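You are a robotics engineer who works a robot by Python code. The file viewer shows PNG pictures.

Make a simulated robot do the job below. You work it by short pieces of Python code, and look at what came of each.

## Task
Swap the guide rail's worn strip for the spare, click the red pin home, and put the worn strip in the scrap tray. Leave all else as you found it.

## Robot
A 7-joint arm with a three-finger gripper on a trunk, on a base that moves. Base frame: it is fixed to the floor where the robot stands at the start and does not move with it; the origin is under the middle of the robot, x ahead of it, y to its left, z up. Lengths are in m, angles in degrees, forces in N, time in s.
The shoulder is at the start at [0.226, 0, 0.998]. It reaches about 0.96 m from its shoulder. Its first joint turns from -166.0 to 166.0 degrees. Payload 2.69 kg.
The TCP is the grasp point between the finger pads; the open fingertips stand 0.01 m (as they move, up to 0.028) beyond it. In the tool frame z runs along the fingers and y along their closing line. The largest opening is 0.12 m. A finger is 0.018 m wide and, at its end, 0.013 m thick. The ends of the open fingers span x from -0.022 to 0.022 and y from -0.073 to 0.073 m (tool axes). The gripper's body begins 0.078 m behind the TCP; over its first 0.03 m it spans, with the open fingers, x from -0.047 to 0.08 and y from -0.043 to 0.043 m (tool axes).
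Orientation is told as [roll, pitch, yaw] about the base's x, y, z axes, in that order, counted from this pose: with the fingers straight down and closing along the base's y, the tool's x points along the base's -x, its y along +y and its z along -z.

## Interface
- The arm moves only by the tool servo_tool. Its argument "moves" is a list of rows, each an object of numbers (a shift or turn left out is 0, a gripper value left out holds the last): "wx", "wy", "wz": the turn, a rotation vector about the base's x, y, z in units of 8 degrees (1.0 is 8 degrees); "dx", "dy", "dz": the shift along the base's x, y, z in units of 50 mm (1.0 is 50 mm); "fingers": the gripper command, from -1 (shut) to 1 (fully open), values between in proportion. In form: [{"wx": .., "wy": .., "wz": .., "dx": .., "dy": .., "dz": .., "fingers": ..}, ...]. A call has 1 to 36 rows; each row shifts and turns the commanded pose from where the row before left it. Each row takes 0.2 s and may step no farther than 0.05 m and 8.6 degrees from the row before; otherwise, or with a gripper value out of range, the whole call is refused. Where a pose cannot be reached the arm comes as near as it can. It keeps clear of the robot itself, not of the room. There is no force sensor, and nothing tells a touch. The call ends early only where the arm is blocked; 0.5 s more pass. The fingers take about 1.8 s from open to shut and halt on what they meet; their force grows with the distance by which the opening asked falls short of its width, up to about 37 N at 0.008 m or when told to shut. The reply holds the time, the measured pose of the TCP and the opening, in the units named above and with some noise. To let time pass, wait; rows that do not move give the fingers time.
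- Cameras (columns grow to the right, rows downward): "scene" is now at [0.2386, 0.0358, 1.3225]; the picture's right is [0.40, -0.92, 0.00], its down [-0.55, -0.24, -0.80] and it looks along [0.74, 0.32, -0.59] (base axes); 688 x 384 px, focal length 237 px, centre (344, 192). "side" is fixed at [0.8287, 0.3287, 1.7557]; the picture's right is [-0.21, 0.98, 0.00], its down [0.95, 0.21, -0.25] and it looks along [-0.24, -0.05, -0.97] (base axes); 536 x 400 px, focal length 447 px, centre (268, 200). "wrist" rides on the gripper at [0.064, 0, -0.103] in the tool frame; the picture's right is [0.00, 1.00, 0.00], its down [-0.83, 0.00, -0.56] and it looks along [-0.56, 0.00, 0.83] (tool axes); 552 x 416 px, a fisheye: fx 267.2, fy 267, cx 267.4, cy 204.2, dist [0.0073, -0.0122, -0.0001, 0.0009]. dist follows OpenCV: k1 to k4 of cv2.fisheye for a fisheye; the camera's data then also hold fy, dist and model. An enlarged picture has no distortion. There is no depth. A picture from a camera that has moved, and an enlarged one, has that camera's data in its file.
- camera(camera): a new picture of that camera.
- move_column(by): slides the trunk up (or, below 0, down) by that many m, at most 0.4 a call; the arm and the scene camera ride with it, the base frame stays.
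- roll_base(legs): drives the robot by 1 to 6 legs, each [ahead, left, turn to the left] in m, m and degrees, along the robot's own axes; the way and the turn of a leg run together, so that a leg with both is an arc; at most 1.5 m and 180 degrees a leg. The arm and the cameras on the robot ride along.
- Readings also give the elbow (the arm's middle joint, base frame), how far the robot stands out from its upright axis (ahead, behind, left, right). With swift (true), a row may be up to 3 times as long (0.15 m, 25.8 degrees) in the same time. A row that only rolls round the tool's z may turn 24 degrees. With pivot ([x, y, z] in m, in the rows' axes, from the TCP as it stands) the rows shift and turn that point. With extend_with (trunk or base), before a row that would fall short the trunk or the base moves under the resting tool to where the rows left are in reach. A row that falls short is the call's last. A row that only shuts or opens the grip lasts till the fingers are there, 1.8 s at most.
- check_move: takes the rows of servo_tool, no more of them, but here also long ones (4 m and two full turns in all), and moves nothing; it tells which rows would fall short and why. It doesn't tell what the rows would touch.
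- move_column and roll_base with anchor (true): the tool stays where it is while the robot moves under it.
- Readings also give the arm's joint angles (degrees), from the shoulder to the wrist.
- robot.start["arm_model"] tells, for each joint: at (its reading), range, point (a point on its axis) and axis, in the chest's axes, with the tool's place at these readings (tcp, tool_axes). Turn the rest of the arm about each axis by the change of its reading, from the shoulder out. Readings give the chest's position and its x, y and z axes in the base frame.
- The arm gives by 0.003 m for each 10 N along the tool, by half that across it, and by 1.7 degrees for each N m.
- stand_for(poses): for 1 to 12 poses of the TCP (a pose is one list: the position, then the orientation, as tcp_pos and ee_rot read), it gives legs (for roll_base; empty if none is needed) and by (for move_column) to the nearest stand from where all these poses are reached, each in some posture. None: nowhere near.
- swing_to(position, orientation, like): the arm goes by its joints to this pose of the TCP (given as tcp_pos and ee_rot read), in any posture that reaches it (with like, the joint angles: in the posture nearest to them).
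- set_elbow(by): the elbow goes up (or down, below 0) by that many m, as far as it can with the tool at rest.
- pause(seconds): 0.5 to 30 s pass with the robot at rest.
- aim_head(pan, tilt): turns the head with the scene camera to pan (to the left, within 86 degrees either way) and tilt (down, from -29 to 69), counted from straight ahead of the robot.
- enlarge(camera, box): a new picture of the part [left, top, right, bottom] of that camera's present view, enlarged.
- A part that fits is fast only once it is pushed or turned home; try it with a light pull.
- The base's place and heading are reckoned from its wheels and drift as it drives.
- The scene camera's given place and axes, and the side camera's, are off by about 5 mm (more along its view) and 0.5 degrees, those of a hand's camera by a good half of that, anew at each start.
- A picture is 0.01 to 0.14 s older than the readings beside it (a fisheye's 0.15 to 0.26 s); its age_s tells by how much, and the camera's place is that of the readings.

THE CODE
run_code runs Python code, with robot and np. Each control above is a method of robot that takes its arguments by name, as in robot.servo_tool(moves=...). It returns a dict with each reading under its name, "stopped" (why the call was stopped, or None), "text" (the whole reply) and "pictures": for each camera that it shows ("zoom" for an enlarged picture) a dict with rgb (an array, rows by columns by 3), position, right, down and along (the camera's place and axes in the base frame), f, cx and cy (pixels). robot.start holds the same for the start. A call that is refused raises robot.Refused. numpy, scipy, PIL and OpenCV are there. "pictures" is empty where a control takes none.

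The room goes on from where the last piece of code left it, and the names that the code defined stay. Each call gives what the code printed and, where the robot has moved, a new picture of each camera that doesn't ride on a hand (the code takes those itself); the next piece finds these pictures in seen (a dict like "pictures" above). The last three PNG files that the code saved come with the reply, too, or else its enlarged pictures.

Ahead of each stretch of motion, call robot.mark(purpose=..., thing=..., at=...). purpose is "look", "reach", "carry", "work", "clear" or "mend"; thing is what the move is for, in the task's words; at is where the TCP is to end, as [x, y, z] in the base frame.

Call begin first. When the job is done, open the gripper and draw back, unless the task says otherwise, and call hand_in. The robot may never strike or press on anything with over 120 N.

Request:
begin()

```text
The code runs in /workdir/runs/start0.
clock: 0.0
tcp_pos: [0.3744, 0.3275, 1.0982]
ee_rot: [-0.1, -0.1, 0.0]
width: 0.1201
joint angles: [-2.6, 116.8, -54.9, 105.6, -51.9, 111.9, -55.5]
elbow: [0.5364, 0.0436, 1.1765]
trunk travel left (down, up): [-0.575, 0.038]
robot x, y, heading: [-0.0033, -0.0013, -0.3]
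stands out: [0.613, 0.306, 0.409, 0.306]
chest position: [0.1256, -0.0007, 0.9986]
chest axes: [[1.0, 0.0, 0.0], [0.0, 1.0, 0.0], [0.0, 0.0, 1.0]]
head pan, tilt: [23.4, 36.5]
at 0 s; pictures: scene, side
```

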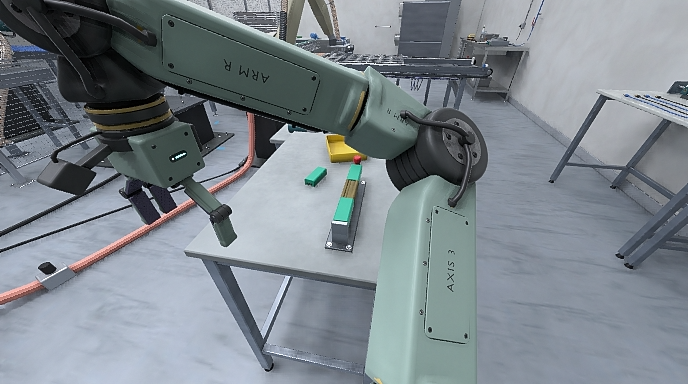

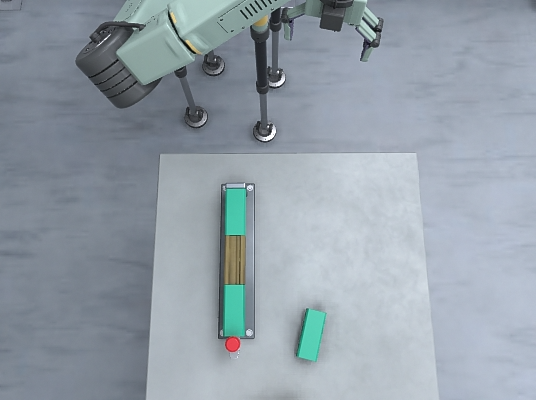

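```python
print(robot.start.keys())
print(robot.start['text'] if 'text' in robot.start else '')
print(robot.start['arm_model'])
for k,v in robot.start['pictures'].items():
    print(k,{a:b for a,b in v.items() if a!='rgb'})
from PIL import Image
def save(p,name,scale=1):
    im=Image.fromarray(np.asarray(p['rgb']).astype(np.uint8))
    if scale!=1: im=im.resize((int(im.width*scale),int(im.height*scale)),Image.LANCZOS)
    im.save(name)
def info(p): return {a:b for a,b in p.items() if a!='rgb'}
z1=robot.enlarge(camera='side',box=[170,170,370,400])['pictures']['zoom']; save(z1,'z1.png'); print(info(z1),z1['rgb'].shape)
z2=robot.enlarge(camera='scene',box=[280,120,420,270])['pictures']['zoom']; save(z2,'z2.png'); print(info(z2),z2['rgb'].shape)
w=robot.camera(camera='wrist')['pictures']['wrist']; save(w,'w.png'); print(info(w))
```

```text
dict_keys(['stopped', 'text', 'clock', 'tcp_pos', 'ee_rot', 'width', 'joint angles', 'elbow', 'trunk travel left (down, up)', 'robot x, y, heading', 'stands out', 'chest position', 'chest axes', 'head pan, tilt', 'pictures', 'arm_model'])
clock: 0.0
tcp_pos: [0.3744, 0.3275, 1.0982]
ee_rot: [-0.1, -0.1, 0.0]
width: 0.1201
joint angles: [-2.6, 116.8, -54.9, 105.6, -51.9, 111.9, -55.5]
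elbow: [0.5364, 0.0436, 1.1765]
trunk travel left (down, up): [-0.575, 0.038]
robot x, y, heading: [-0.0033, -0.0013, -0.3]
stands out: [0.613, 0.306, 0.409, 0.306]
chest position: [0.1256, -0.0007, 0.9986]
chest axes: [[1.0, 0.0, 0.0], [0.0, 1.0, 0.0], [0.0, 0.0, 1.0]]
head pan, tilt: [23.4, 36.5]
{'at': [-2.64, 116.82, -54.9, 105.64, -51.87, 111.86, -55.47], 'range': [[-164.0, 164.0], [-66.0, 124.0], [-147.0, 147.0], [2.0, 147.0], [-164.0, 164.0], [-115.0, 115.0], [-172.0, 172.0]], 'point': [[0.1, 0.0, 0.1], [0.1, 0.0, 0.0], [0.1963, 0.0044, 0.0487], [0.4105, 0.0432, 0.1805], [0.3773, 0.1403, 0.2437], [0.2485, 0.3274, 0.3349], [0.2485, 0.3274, 0.2649]], 'axis': [[0.0, 0.0, -1.0], [0.046, -0.9989, 0.0], [0.8915, 0.0411, 0.4512], [-0.3423, -0.5914, 0.7301], [-0.5262, 0.7644, 0.3725], [-0.8237, -0.5671, 0.0002], [-0.0002, 0.0, -1.0]], 'slides': [False, False, False, False, False, False, False], 'tcp': [0.2484, 0.3274, 0.0995], 'tool_axes': [[-1.0, -0.0003, 0.0002], [-0.0003, 1.0, 0.0], [-0.0002, 0.0, -1.0]]}
scene {'position': array([0.2386, 0.0358, 1.3225]), 'right': array([ 0.3975, -0.9176,  0.    ]), 'down': array([-0.5454, -0.2363, -0.8042]), 'along': array([ 0.7379,  0.3197, -0.5944]), 'f': 237.4, 'cx': 344.0, 'cy': 192.0, 'age_s': 0.032}
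wrist {'position': array([0.3097, 0.3271, 1.2016]), 'right': array([-4.8e-03,  1.0e+00,  4.0e-04]), 'down': array([0.8319, 0.0038, 0.5549]), 'along': array([ 0.5549,  0.003 , -0.8319]), 'f': 267.2, 'cx': 267.4, 'cy': 204.2, 'fy': 267.0, 'dist': array([ 0.0073, -0.0122, -0.0001,  0.0009]), 'model': 'fisheye', 'age_s': 0.218}
side {'position': array([0.8287, 0.3287, 1.7557]), 'right': array([-0.2128,  0.9771,  0.    ]), 'down': array([ 0.947 ,  0.2063, -0.2461]), 'along': array([-0.2405, -0.0524, -0.9692]), 'f': 447.3, 'cx': 268.0, 'cy': 200.0, 'age_s': 0.031}
{'position': array([0.8287, 0.3287, 1.7557]), 'right': array([-0.2128,  0.9771,  0.    ]), 'down': array([ 0.947 ,  0.2063, -0.2461]), 'along': array([-0.2405, -0.0524, -0.9692]), 'f': 777.9, 'cx': 264.5, 'cy': 52.2, 'age_s': 0.031} (400, 536, 3)
{'position': array([0.2386, 0.0358, 1.3225]), 'right': array([ 0.3975, -0.9176,  0.    ]), 'down': array([-0.5454, -0.2363, -0.8042]), 'along': array([ 0.7379,  0.3197, -0.5944]), 'f': 607.7, 'cx': 328.6, 'cy': 184.3, 'age_s': 0.032} (384, 688, 3)
{'position': array([0.3097, 0.3271, 1.2016]), 'right': array([-4.8e-03,  1.0e+00,  4.0e-04]), 'down': array([0.8319, 0.0038, 0.5549]), 'along': array([ 0.5549,  0.003 , -0.8319]), 'f': 267.2, 'cx': 267.4, 'cy': 204.2, 'fy': 267.0, 'dist': array([ 0.0073, -0.0122, -0.0001,  0.0009]), 'model': 'fisheye', 'age_s': 0.218}
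at 0 s; pictures: z1.png, z2.png, w.png
```

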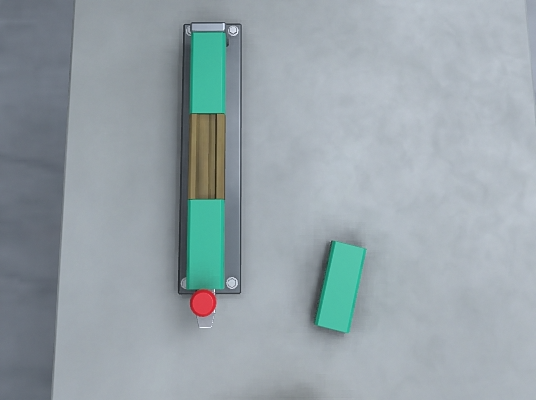

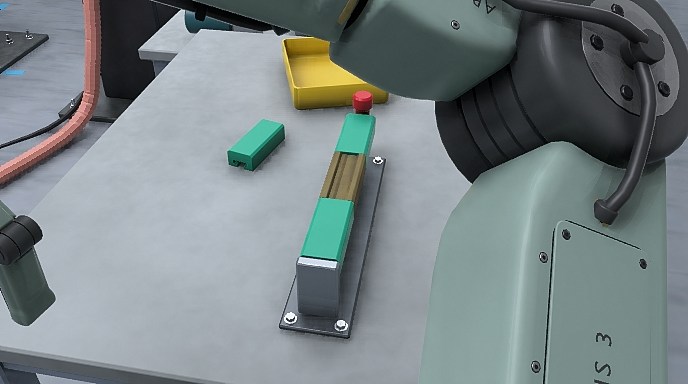

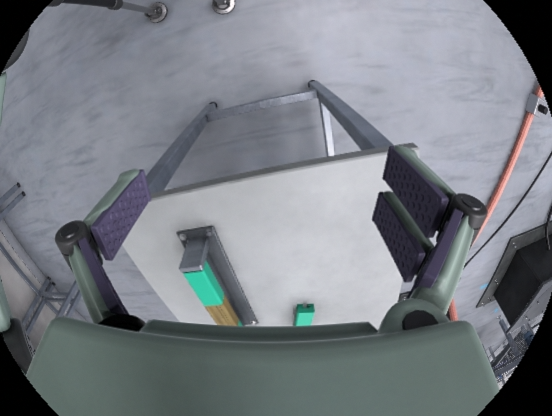

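```python
def zoom(cam,box,name,scale=1.5):
    z=robot.enlarge(camera=cam,box=box)['pictures']['zoom']; save(z,name,scale); print(name,{k:(np.round(v,4).tolist() if isinstance(v,np.ndarray) else v) for k,v in info(z).items()},z['rgb'].shape); return z
z1=zoom('side',[190,310,280,377],'z1.png',2)
z2=zoom('scene',[295,145,410,209],'z2.png',2)
z3=zoom('scene',[290,195,405,259],'z3.png',2)
```

```text
z1.png {'position': [0.8287, 0.3287, 1.7557], 'right': [-0.2128, 0.9771, 0.0], 'down': [0.947, 0.2063, -0.2461], 'along': [-0.2405, -0.0524, -0.9692], 'f': 2663.9, 'cx': 464.5, 'cy': -654.6, 'age_s': 0.031} (400, 536, 3)
z2.png {'position': [0.2386, 0.0358, 1.3225], 'right': [0.3975, -0.9176, 0.0], 'down': [-0.5454, -0.2363, -0.8042], 'along': [0.7379, 0.3197, -0.5944], 'f': 1420.2, 'cx': 293.1, 'cy': 281.7, 'age_s': 0.032} (384, 688, 3)
z3.png {'position': [0.2386, 0.0358, 1.3225], 'right': [0.3975, -0.9176, 0.0], 'down': [-0.5454, -0.2363, -0.8042], 'along': [0.7379, 0.3197, -0.5944], 'f': 1420.2, 'cx': 323.1, 'cy': -17.4, 'age_s': 0.032} (384, 688, 3)
at 0 s; pictures: z1.png, z2.png, z3.png
```

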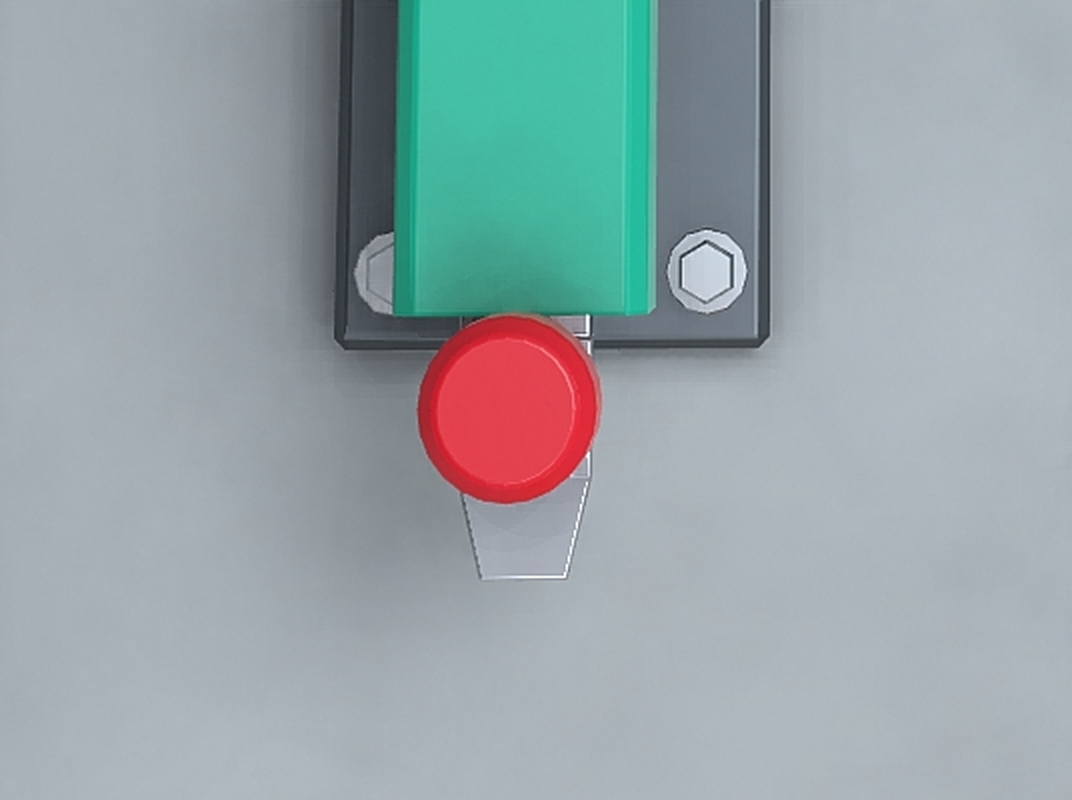

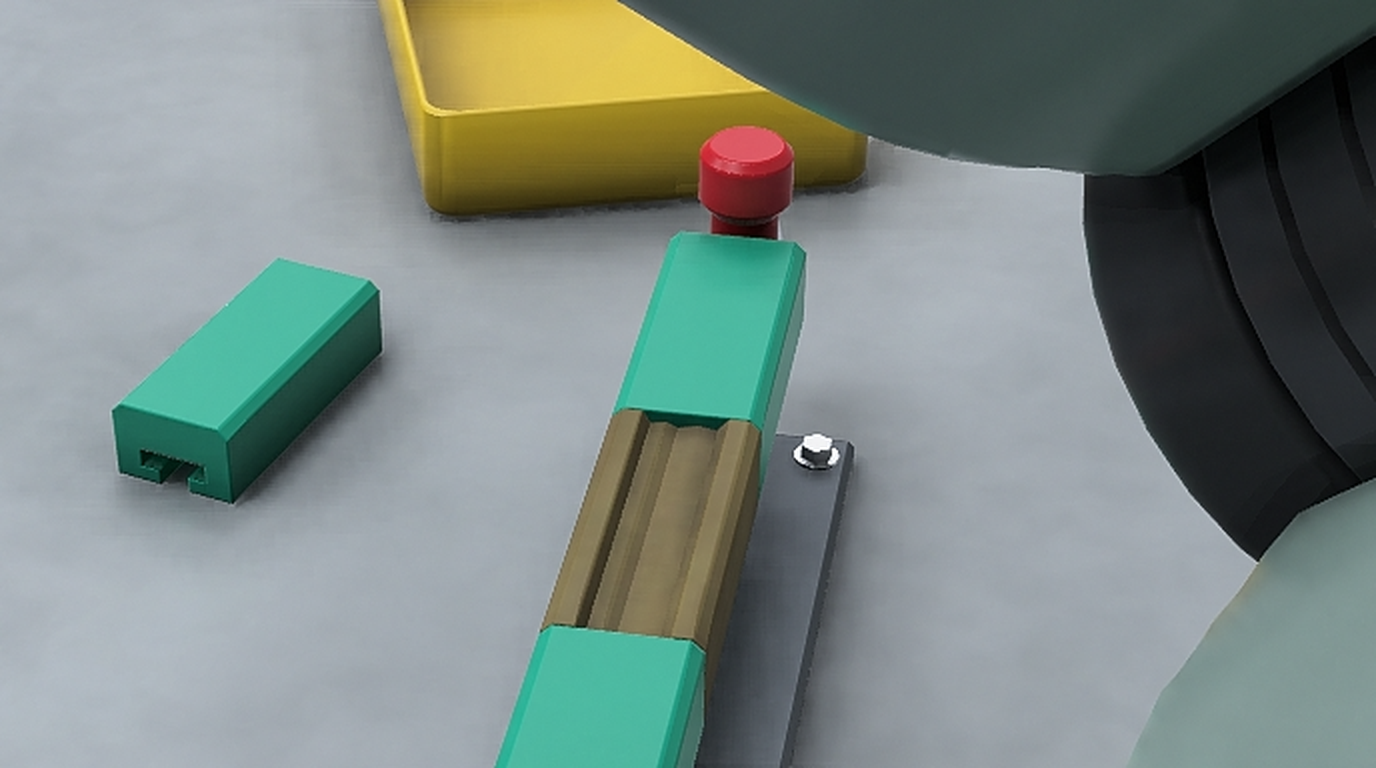

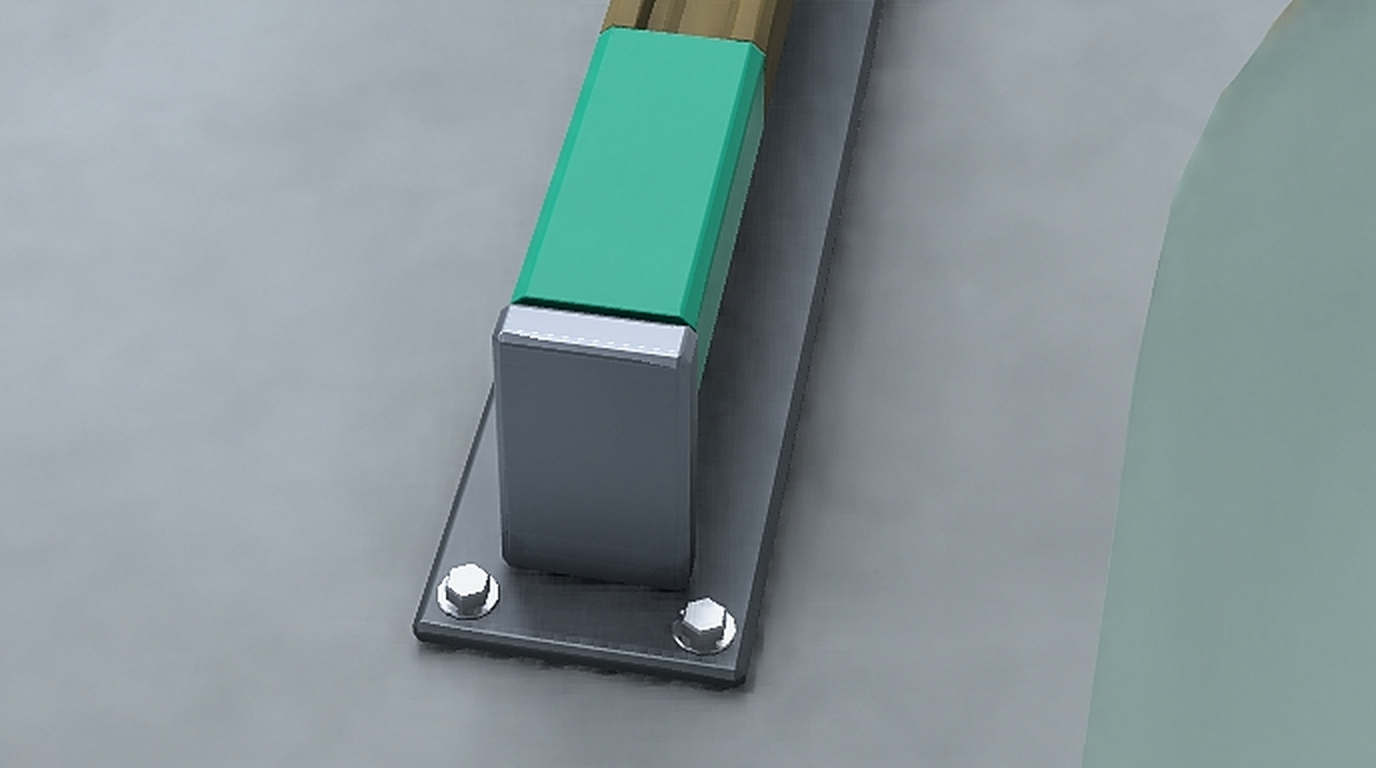

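```python
import cv2
def ray(p,u,v):
    if p.get('model')=='fisheye':
        K=np.array([[p['f'],0,p['cx']],[0,p['fy'],p['cy']],[0,0,1.]])
        xy=cv2.fisheye.undistortPoints(np.array([[[u,v]]],float),K,np.array(p['dist'],float))[0,0]
    else:
        xy=[(u-p['cx'])/p['f'],(v-p['cy'])/p['f']]
    d=np.array(p['right'])*xy[0]+np.array(p['down'])*xy[1]+np.array(p['along'])
    return np.array(p['position'],float),d/np.linalg.norm(d)
def tri(*rs):
    A=np.zeros((3,3));b=np.zeros(3)
    for o,d in rs:
        M=np.eye(3)-np.outer(d,d);A+=M;b+=M@o
    X=np.linalg.solve(A,b)
    return X,[float(np.linalg.norm(np.cross(X-o,d))) for o,d in rs]
def onz(p,u,v,z):
    o,d=ray(p,u,v);return o+d*(z-o[2])/d[2]
def proj(p,X):
    X=np.array(X,float)-p['position'];c=np.array([X@p['right'],X@p['down'],X@p['along']])
    if p.get('model')=='fisheye':
        r=np.hypot(c[0],c[1]);th=np.arctan2(r,c[2]);k=p['dist'];td=th*(1+k[0]*th**2+k[1]*th**4+k[2]*th**6+k[3]*th**8)
        return np.array([p['cx']+p['f']*td*c[0]/r,p['cy']+p['fy']*td*c[1]/r])
    return np.array([p['cx']+p['f']*c[0]/c[2],p['cy']+p['f']*c[1]/c[2]])
S1,C2,C3=z1,z2,z3
S2=zoom('side',[190,175,280,242],'z1.png',2)
S3=zoom('side',[190,228,280,295],'z2.png',2)
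S4=zoom('side',[266,302,356,369],'z3.png',2)
```

```text
z1.png {'position': [0.8287, 0.3287, 1.7557], 'right': [-0.2128, 0.9771, 0.0], 'down': [0.947, 0.2063, -0.2461], 'along': [-0.2405, -0.0524, -0.9692], 'f': 2663.9, 'cx': 464.5, 'cy': 149.4, 'age_s': 0.031} (400, 536, 3)
z2.png {'position': [0.8287, 0.3287, 1.7557], 'right': [-0.2128, 0.9771, 0.0], 'down': [0.947, 0.2063, -0.2461], 'along': [-0.2405, -0.0524, -0.9692], 'f': 2663.9, 'cx': 464.5, 'cy': -166.3, 'age_s': 0.031} (400, 536, 3)
z3.png {'position': [0.8287, 0.3287, 1.7557], 'right': [-0.2128, 0.9771, 0.0], 'down': [0.947, 0.2063, -0.2461], 'along': [-0.2405, -0.0524, -0.9692], 'f': 2663.9, 'cx': 11.9, 'cy': -607.0, 'age_s': 0.031} (400, 536, 3)
at 0 s; pictures: z1.png, z2.png, z3.png
```

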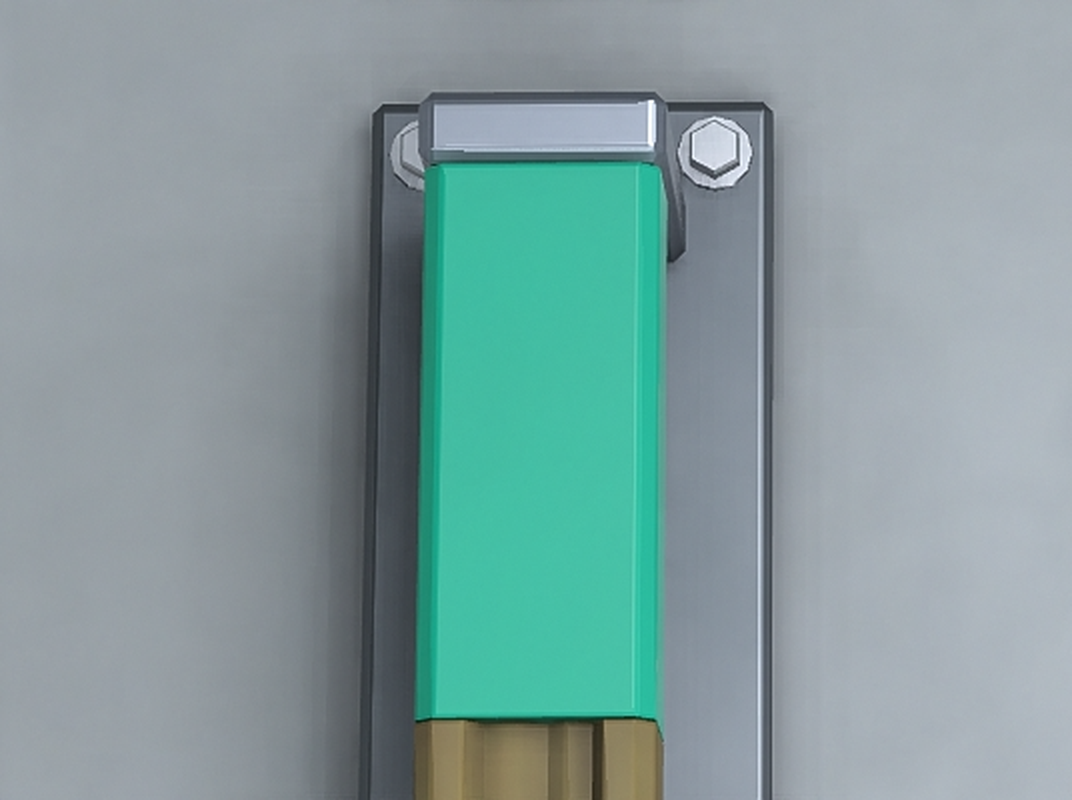

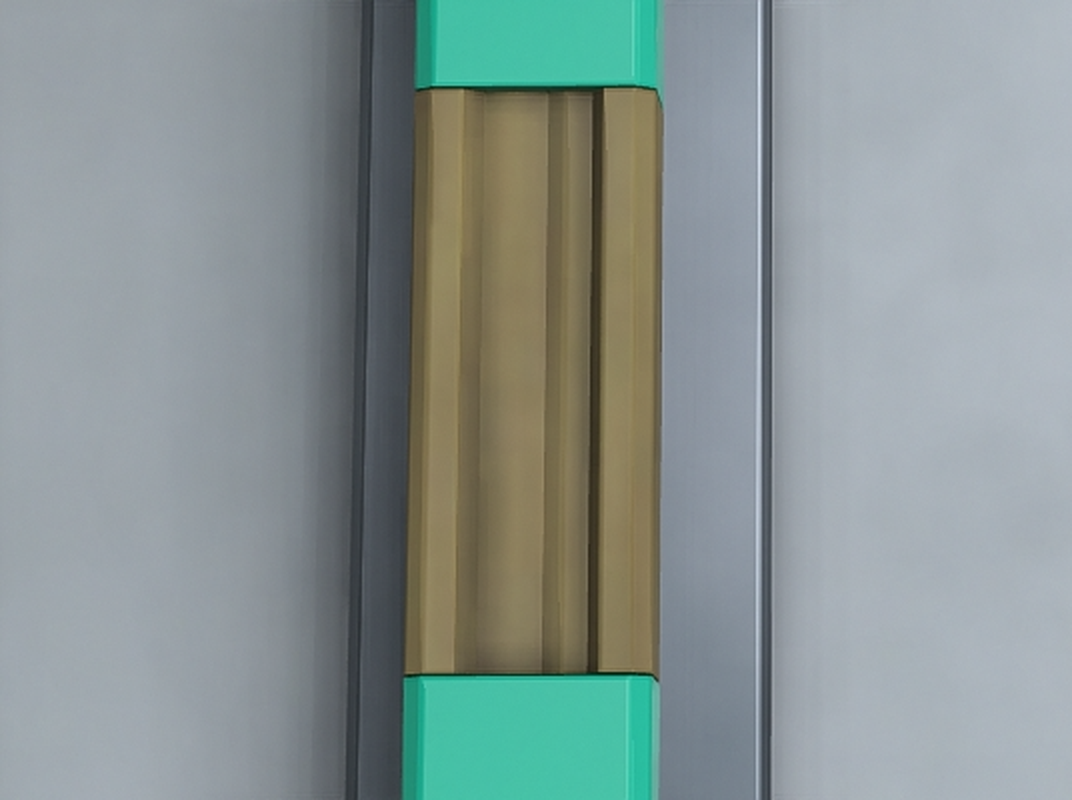

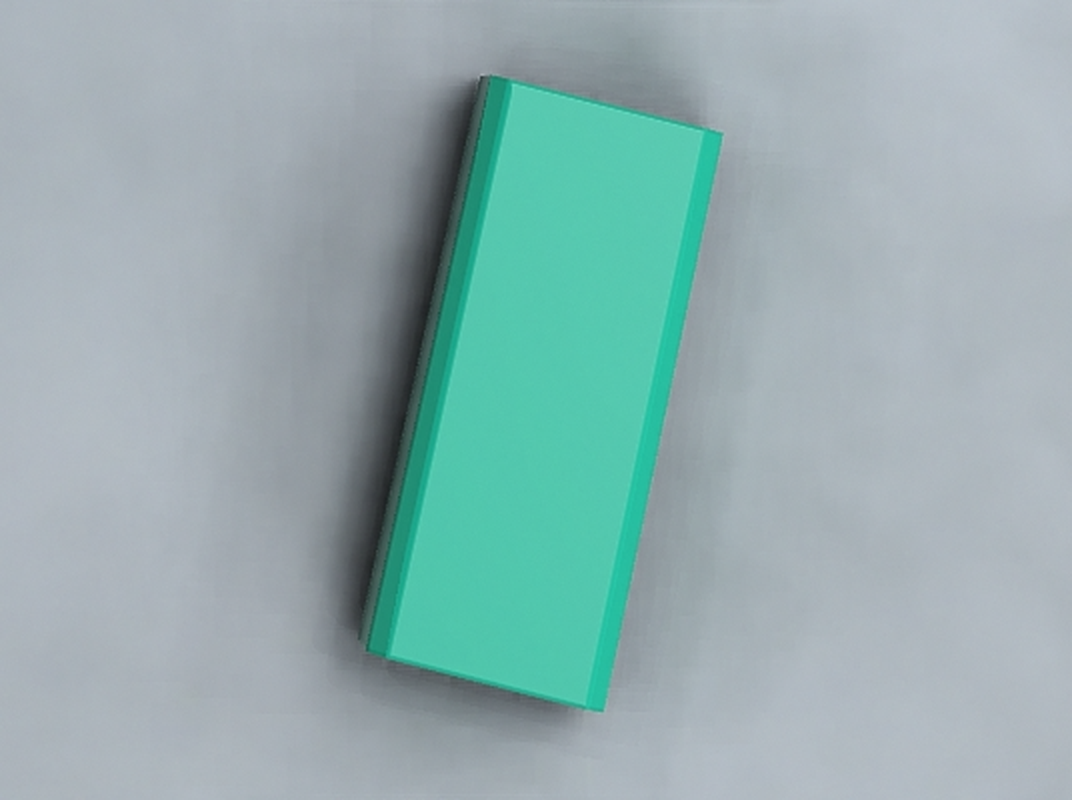

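```python
def r2(p,u,v,s=2): return ray(p,(u+0.5)/s-0.5,(v+0.5)/s-0.5)
pts={'pin':((S1,505,410),(C2,747,145)),
'f_far-':((S1,414,312),(C2,797,242)),'f_far+':((S1,628,312),(C2,682,232)),
'f_near-':((S3,421,679),(C2,751,419)),'f_near+':((S3,633,678),(C2,628,406)),
'n_far-':((S3,433,85),(C3,752,41)),'n_far+':((S3,637,85),(C3,611,27)),
'n_near-':((S2,443,166),(C3,683,316)),'n_near+':((S2,640,166),(C3,524,295)),
'sp_near-':((S4,513,84),(C2,221,430)),'sp_near+':((S4,704,130),(C2,122,404)),
'sp_far+':((S4,586,706),(C2,279,259)),'sp_far-':((S4,390,656),(C2,369,280)),
'bolt':((S2,715,145),(C3,467,577)),'plate+':((S2,768,104),(C3,416,624))}
P={}
for k,(a,b) in pts.items():
    X,e=tri(r2(*a),r2(*b));P[k]=X;print(k,X.round(4),np.round(e,4))
for a,b in [('f_far-','n_near-'),('f_far+','n_near+'),('sp_far+','sp_near+'),('sp_far-','sp_near-'),('f_far-','f_near-'),('f_far+','f_far-')]:
    d=P[a]-P[b];print(a,b,np.linalg.norm(d).round(4),np.degrees(np.arctan2(d[1],d[0])).round(2),d[2].round(4))
C4=zoom('scene',[299,160,339,192],'z1.png',2)
C5=zoom('scene',[315,125,400,175],'z2.png',2)
w=robot.enlarge(camera='wrist',box=[160,210,340,345])['pictures']['zoom'];save(w,'z3.png',2);print(info(w))
```

```text
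pin [0.8932 0.2759 0.9508] [0.0042 0.0042]
f_far- [0.8844 0.2577 0.929 ] [0.0047 0.0047]
f_far+ [0.8777 0.2889 0.9287] [0.0046 0.0046]
f_near- [0.7974 0.2379 0.9289] [0.0044 0.0044]
f_near+ [0.7907 0.2691 0.9287] [0.005 0.005]
n_far- [0.7079 0.2182 0.9293] [0.0044 0.0044]
n_far+ [0.7011 0.2496 0.9286] [0.0043 0.0043]
n_near- [0.6203 0.1984 0.9285] [0.0047 0.0047]
n_near+ [0.6136 0.2299 0.9284] [0.0042 0.0042]
sp_near- [0.806  0.399  0.8779] [0.0048 0.0048]
sp_near+ [0.8063 0.4307 0.8783] [0.0043 0.0043]
sp_far+ [0.8956 0.4285 0.8783] [0.0044 0.0044]
sp_far- [0.8948 0.3971 0.8786] [0.0044 0.0044]
bolt [0.5909 0.2343 0.8659] [0.0045 0.0045]
plate+ [0.58   0.2411 0.8597] [0.0045 0.0045]
f_far- n_near- 0.2707 12.66 0.0004
f_far+ n_near+ 0.2707 12.6 0.0002
sp_far+ sp_near+ 0.0894 -1.45 0.0
sp_far- sp_near- 0.0889 -1.26 0.0007
f_far- f_near- 0.0892 12.8 0.0001
f_far+ f_far- 0.0319 102.11 -0.0003
z1.png {'position': [0.2386, 0.0358, 1.3225], 'right': [0.3975, -0.9176, 0.0], 'down': [-0.5454, -0.2363, -0.8042], 'along': [0.7379, 0.3197, -0.5944], 'f': 2848.6, 'cx': 644.0, 'cy': 384.0, 'age_s': 0.032} (384, 688, 3)
z2.png {'position': [0.2386, 0.0358, 1.3225], 'right': [0.3975, -0.9176, 0.0], 'down': [-0.5454, -0.2363, -0.8042], 'along': [0.7379, 0.3197, -0.5944], 'f': 1823.1, 'cx': 240.3, 'cy': 514.6, 'age_s': 0.032} (384, 688, 3)
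{'position': array([0.3097, 0.3271, 1.2016]), 'right': array([-4.8e-03,  1.0e+00,  4.0e-04]), 'down': array([0.8319, 0.0038, 0.5549]), 'along': array([ 0.5549,  0.003 , -0.8319]), 'f': 706.6, 'cx': 333.8, 'cy': 48.9, 'age_s': 0.218}
at 0 s; pictures: z1.png, z2.png, z3.png
```

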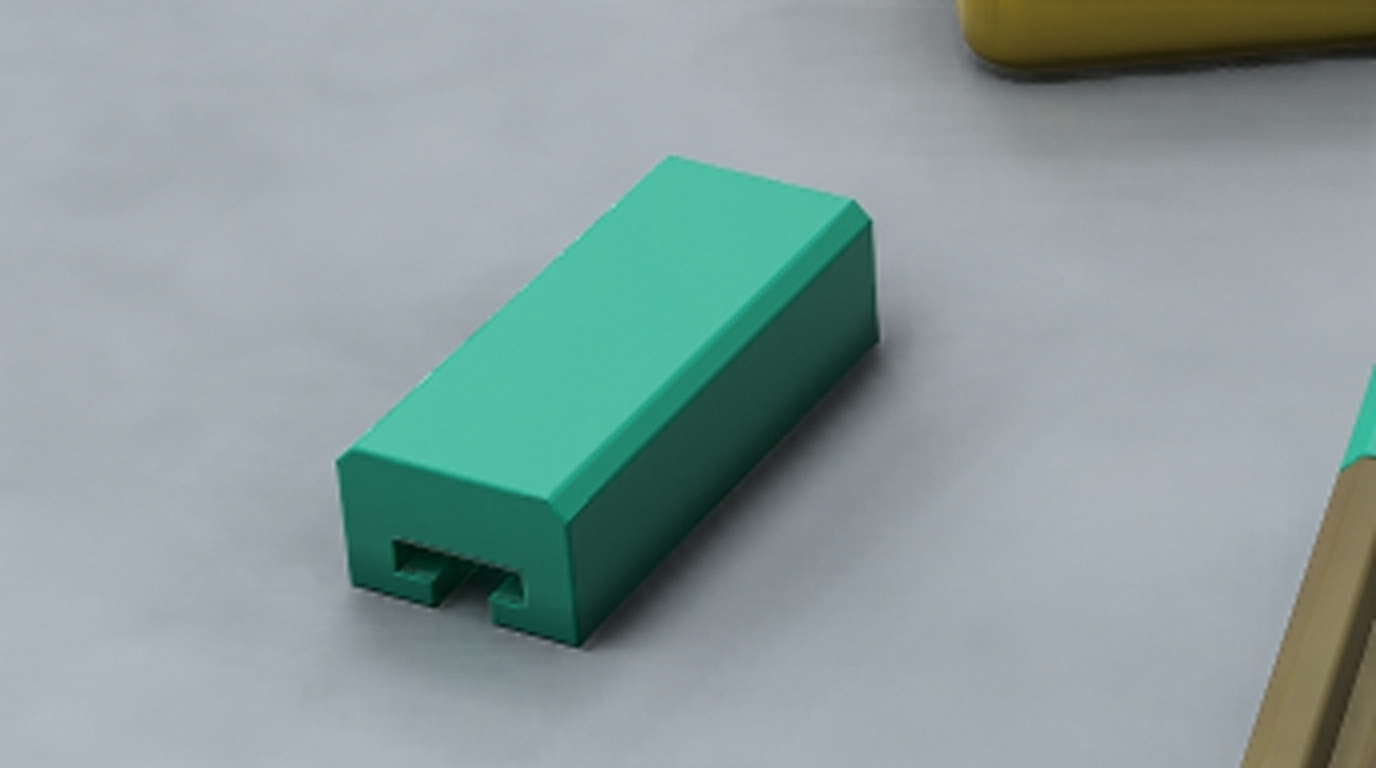

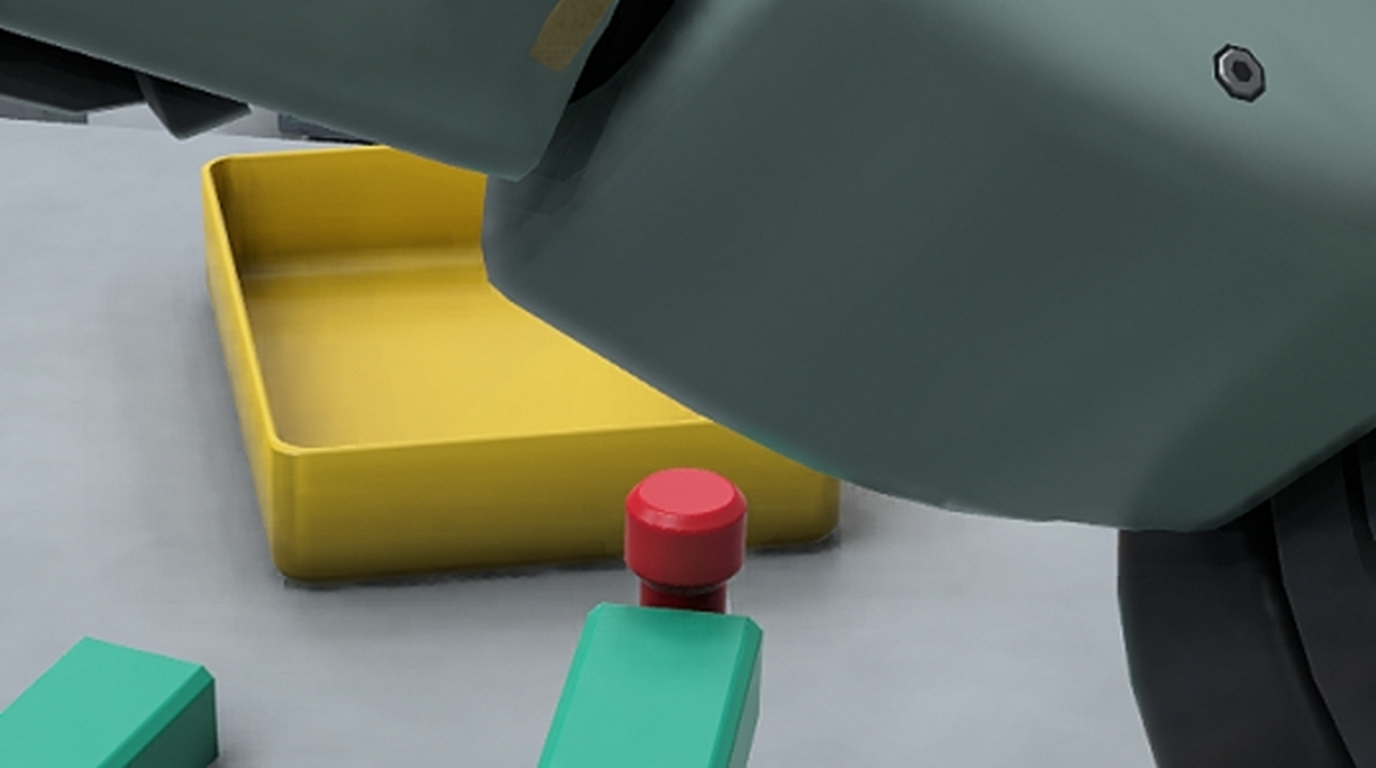

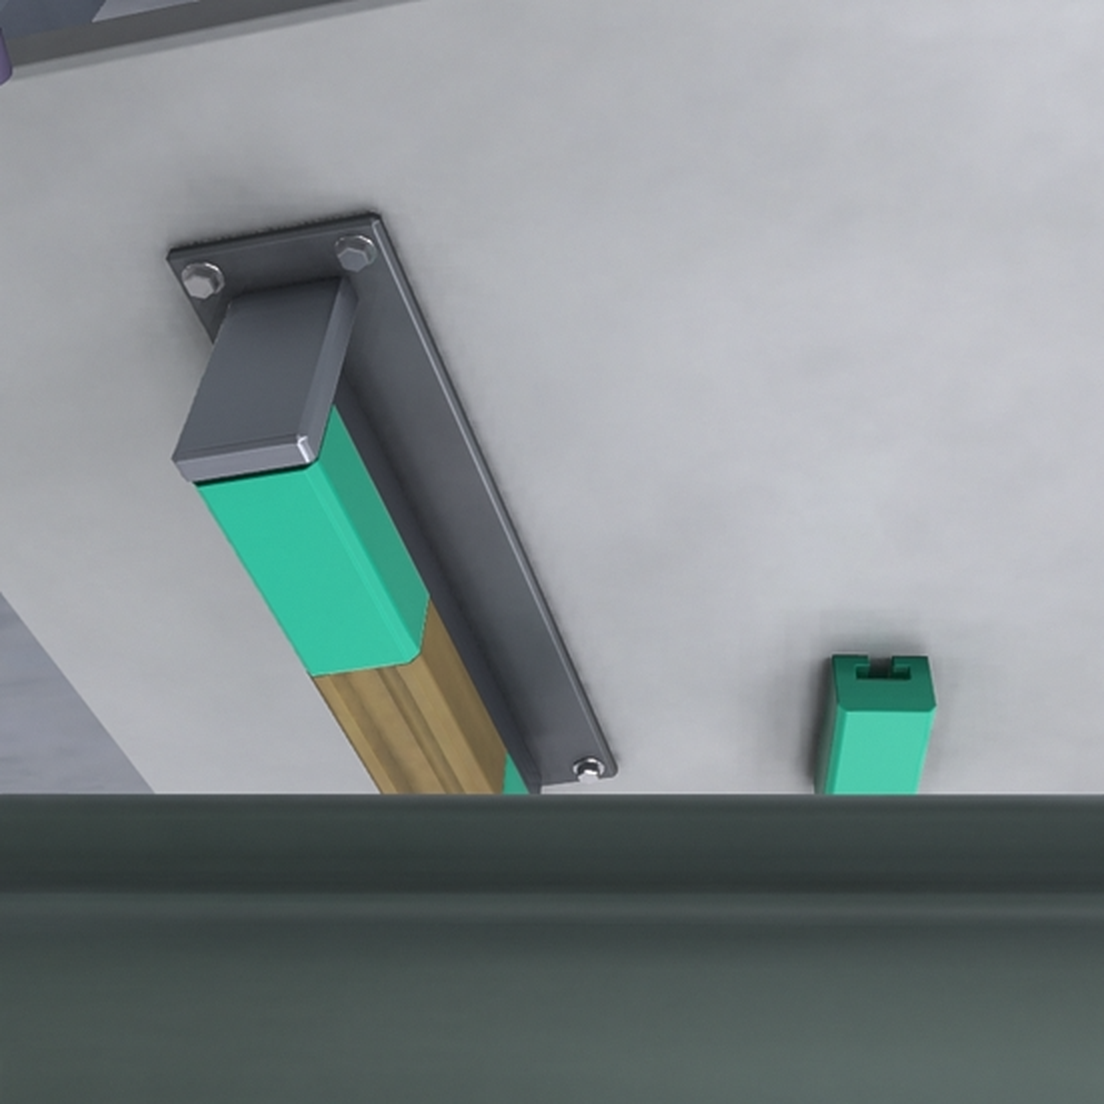

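```python
np.set_printoptions(suppress=True,precision=4,linewidth=150)
sd=robot.start['pictures']['side'];sc=robot.start['pictures']['scene']
def h(u,v,s=2): return ((u+0.5)/s-0.5,(v+0.5)/s-0.5)
# spare's end face from scene alone
A=onz(C4,*h(358,449),0.878);B=onz(C4,*h(549,499),0.878)
ex=(B-A)/np.linalg.norm(B-A);n=np.cross(ex,[0,0,1]);M=(A+B)/2
print('top width',np.linalg.norm(B-A))
for nm,(u,v) in dict(ch=(337,463),ch2=(569,522),bl=(353,585),br=(580,647),s_tl=(393,539),s_tr=(524,574),s_bl=(395,571),s_br=(526,606),n_l=(433,583),n_lb=(435,607),n_r=(493,597),n_rb=(495,623)).items():
    o,d=r2(C4,u,v);X=o+d*((M-o)@n)/(d@n);print(nm,round((X-M)@ex*1000,1),round((X[2]-0.878)*1000,1))
th=np.radians(12.6);es=np.array([np.cos(th),np.sin(th),0]);et=np.array([-np.sin(th),np.cos(th),0])
def st(X): return np.array([X@es,X@et,X[2]])
for uv in [(160,154),(417,153),(146,399),(438,399)]:
    X=onz(sd,*uv,0.851);print('table',X,st(X))
for k in P: print(k,st(P[k]))
for uv in [(482,578),(567,578),(591,478),(591,335)]:
    print('nose',st(onz(S1,*h(*uv),0.912)))
print('pin dia',st(onz(S1,*h(418,410),0.947)),st(onz(S1,*h(598,410),0.947)))
for uv,z in [((285,578),0.851),((838,538),0.851),((280,450),0.896),((208,162),0.896)]:
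    X=onz(C5,*h(*uv),z);print('tray',X,st(X))
for uv in [(263,137),(197,120),(213,68),(275,82)]: print('feet',onz(sd,*uv,0))
save(sc,'z1.png',2);save(sd,'z2.png',2)
```

```text
top width 0.03119359504422475
ch -19.5 -3.4
ch2 18.6 -3.1
bl -19.2 -24.5
br 18.5 -24.6
s_tl -11.4 -14.3
s_tr 10.2 -14.3
s_bl -11.6 -19.9
s_br 10.1 -19.8
n_l -5.3 -20.2
n_lb -5.4 -24.4
n_r 4.6 -19.8
n_rb 4.5 -24.4
table [0.5541 0.032  0.851 ] [ 0.5477 -0.0896  0.851 ]
table [0.4346 0.5698 0.851 ] [0.5485 0.4613 0.851 ]
table [1.029  0.1382 0.851 ] [ 1.0344 -0.0896  0.851 ]
table [0.9125 0.6732 0.851 ] [1.0374 0.4579 0.851 ]
pin [0.9319 0.0744 0.9508]
f_far- [0.9193 0.0585 0.929 ]
f_far+ [0.9196 0.0905 0.9287]
f_near- [0.8301 0.0582 0.9289]
f_near+ [0.8304 0.0901 0.9287]
n_far- [0.7385 0.0585 0.9293]
n_far+ [0.7386 0.0907 0.9286]
n_near- [0.6487 0.0583 0.9285]
n_near+ [0.6489 0.0905 0.9284]
sp_near- [0.8736 0.2136 0.8779]
sp_near+ [0.8808 0.2445 0.8783]
sp_far+ [0.9675 0.2228 0.8783]
sp_far- [0.9599 0.1923 0.8786]
bolt [0.6278 0.0998 0.8659]
plate+ [0.6187 0.1088 0.8597]
nose [0.9576 0.0725 0.912 ]
nose [0.9577 0.0852 0.912 ]
nose [0.9434 0.0887 0.912 ]
nose [0.9228 0.0885 0.912 ]
pin dia [0.9313 0.0657 0.947 ] [0.9315 0.0917 0.947 ]
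tray [0.9858 0.4154 0.851 ] [1.0527 0.1903 0.851 ]
tray [1.0637 0.2898 0.851 ] [1.1013 0.0508 0.851 ]
tray [0.9724 0.4087 0.896 ] [1.0381 0.1867 0.896 ]
tray [1.1253 0.5064 0.896 ] [1.2087 0.2487 0.896 ]
feet [0.1308 0.1552 0.    ]
feet [ 0.115  -0.1351  0.    ]
feet [-0.1383 -0.1284  0.    ]
feet [-0.1298  0.151   0.    ]
at 0 s; pictures: z1.png, z2.png
```

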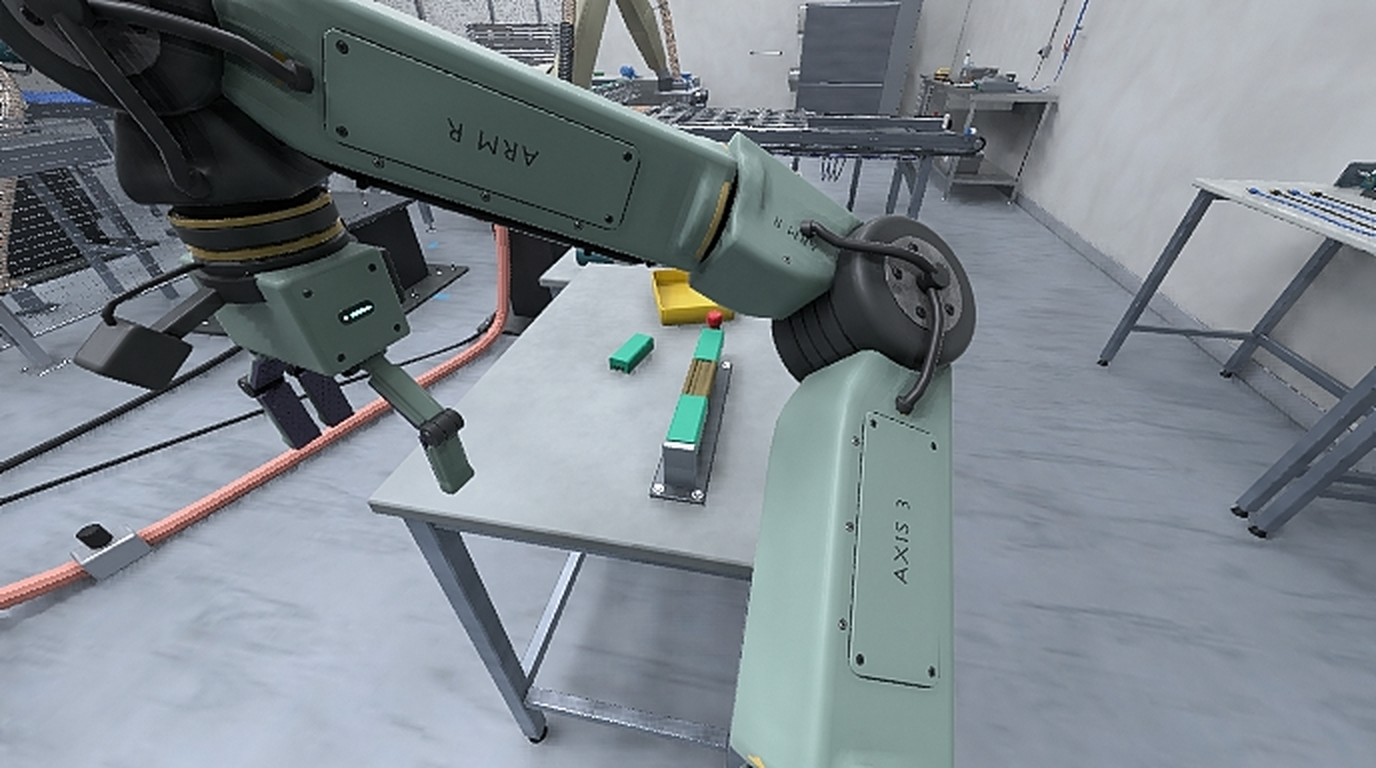

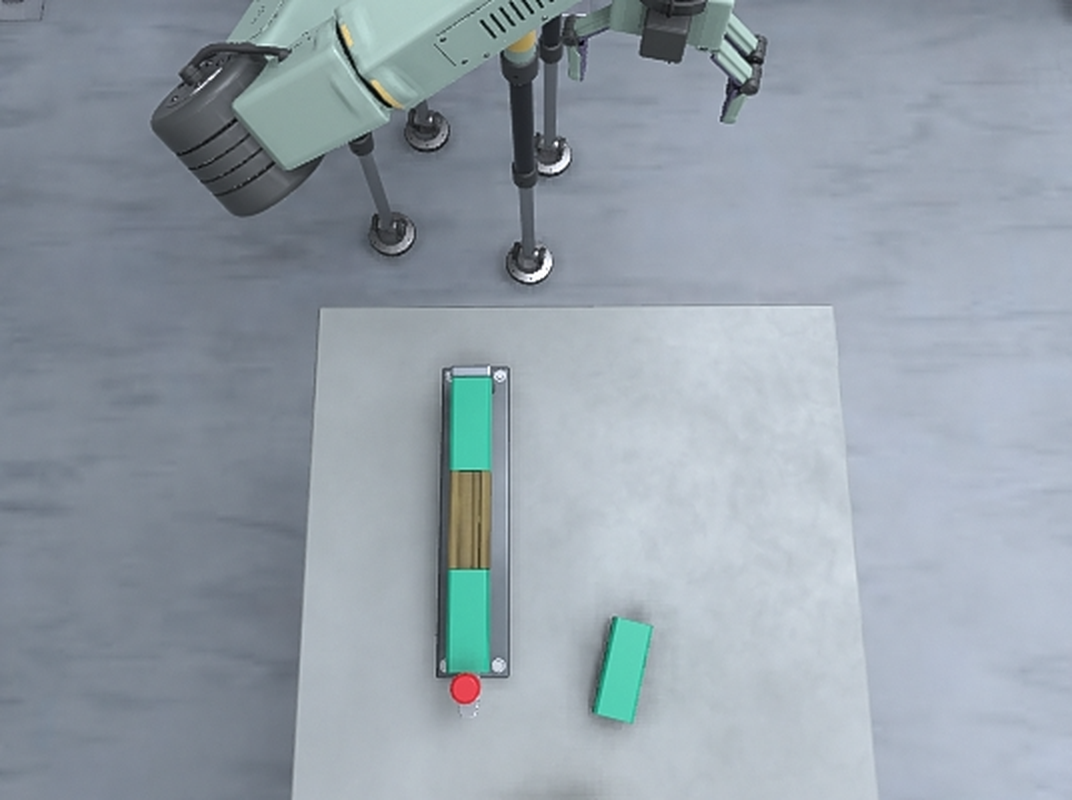

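```python
def W(s,t,z): return es*s+et*t+np.array([0,0,z])
def twist(cur,goal):
    a=np.radians(cur[2]);d=np.array(goal[:2])-np.array(cur[:2])
    d=np.array([[np.cos(a),np.sin(a)],[-np.sin(a),np.cos(a)]])@d
    w=np.radians(goal[2]-cur[2])
    V=np.array([[np.sin(w),-(1-np.cos(w))],[1-np.cos(w),np.sin(w)]])/w
    v=np.linalg.solve(V,d);return np.array([v[0],v[1],np.degrees(w)])
G=W(1.0,-0.56,0);goal=[G[0],G[1],102.6]
cur=robot.start['robot x, y, heading'];tw=twist(cur,goal);print(goal,tw)
# clearance along the arc
x=np.array(cur,float);mn=9
for i in range(200):
    a=np.radians(x[2]);x[:2]+=np.array([[np.cos(a),-np.sin(a)],[np.sin(a),np.cos(a)]])@tw[:2]/200;x[2]+=tw[2]/200
    s,t,_=st(np.array([x[0],x[1],0]));mn=min(mn,np.hypot(max(0.548-s,0),max(-0.09-t,0)))
    if i==99:print('half',x)
print('end',x,'min dist',mn)
robot.mark(purpose='reach',thing='red pin',at=[0.893,0.276,0.945])
r=robot.roll_base(legs=[(tw/2).tolist()]);print(r['text'])
```

```text
[np.float64(1.0980769771208112), np.float64(-0.3283701452891561), 102.6] [  0.5008  -1.2204 102.9   ]
half [ 0.4667 -0.4323 51.15  ]
end [  1.0966  -0.3333 102.6   ] min dist 0.4648665556784081
clock: 5.2
tcp_pos: [0.4564, 0.0732, 1.0976]
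ee_rot: [-0.1, 0.0, 51.0]
width: 0.1201
joint angles: [-2.6, 116.8, -54.9, 105.7, -51.9, 111.9, -55.5]
elbow: [0.7816, 0.0233, 1.1792]
trunk travel left (down, up): [-0.575, 0.038]
robot x, y, heading: [0.4748, -0.4254, 51.1]
stands out: [0.613, 0.306, 0.409, 0.306]
chest position: [0.5545, -0.3248, 0.9982]
chest axes: [[0.6293, 0.7772, 0.0004], [-0.7772, 0.6293, -0.0003], [-0.0005, -0.0001, 1.0]]
head pan, tilt: [23.4, 36.5]
cut short: leg 1
at 5 s; pictures: scene, side
```

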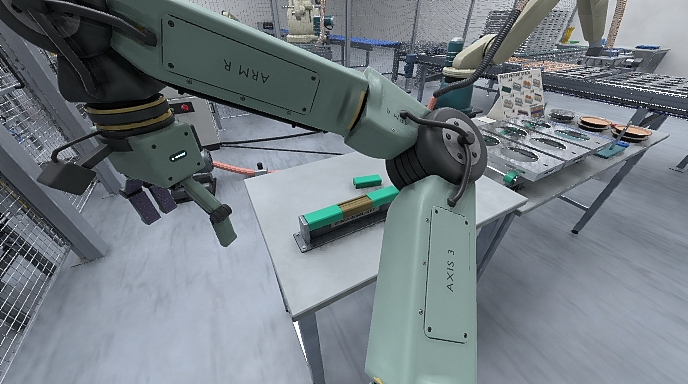

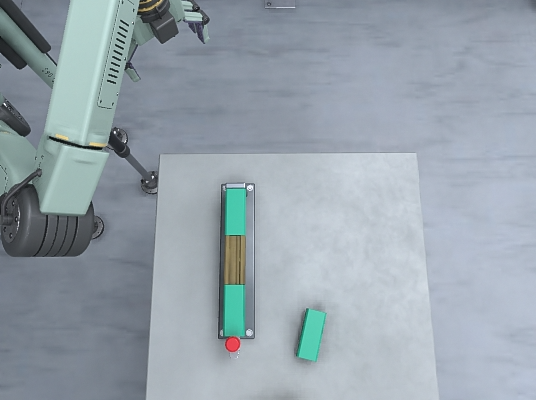

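```python
print({k:v for k,v in r.items() if k not in('pictures','text')})
H1=zoom('scene',[285,185,400,260],'z1.png',2)
H2=zoom('scene',[440,120,688,330],'z2.png',2)
w=robot.camera(camera='wrist')['pictures']['wrist'];save(w,'z3.png',2)
```

```text
{'stopped': None, 'clock': 5.2, 'tcp_pos': [0.4564, 0.0732, 1.0976], 'ee_rot': [-0.1, 0.0, 51.0], 'width': 0.1201, 'joint angles': [-2.6, 116.8, -54.9, 105.7, -51.9, 111.9, -55.5], 'elbow': [0.7816, 0.0233, 1.1792], 'trunk travel left (down, up)': [-0.575, 0.038], 'robot x, y, heading': [0.4748, -0.4254, 51.1], 'stands out': [0.613, 0.306, 0.409, 0.306], 'chest position': [0.5545, -0.3248, 0.9982], 'chest axes': [[0.6293, 0.7772, 0.0004], [-0.7772, 0.6293, -0.0003], [-0.0005, -0.0001, 1.0]], 'head pan, tilt': [23.4, 36.5], 'cut short': 'leg 1'}
z1.png {'position': [0.5969, -0.2158, 1.3225], 'right': [0.9633, -0.2685, 0.0004], 'down': [-0.1592, -0.5725, -0.8043], 'along': [0.2162, 0.7747, -0.5942], 'f': 1215.4, 'cx': 351.7, 'cy': 35.8, 'age_s': 0.031} (384, 688, 3)
z2.png {'position': [0.5969, -0.2158, 1.3225], 'right': [0.9633, -0.2685, 0.0004], 'down': [-0.1592, -0.5725, -0.8043], 'along': [0.2162, 0.7747, -0.5942], 'f': 434.1, 'cx': 59.0, 'cy': 131.7, 'age_s': 0.031} (384, 688, 3)
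at 5 s; pictures: z1.png, z2.png, z3.png
```

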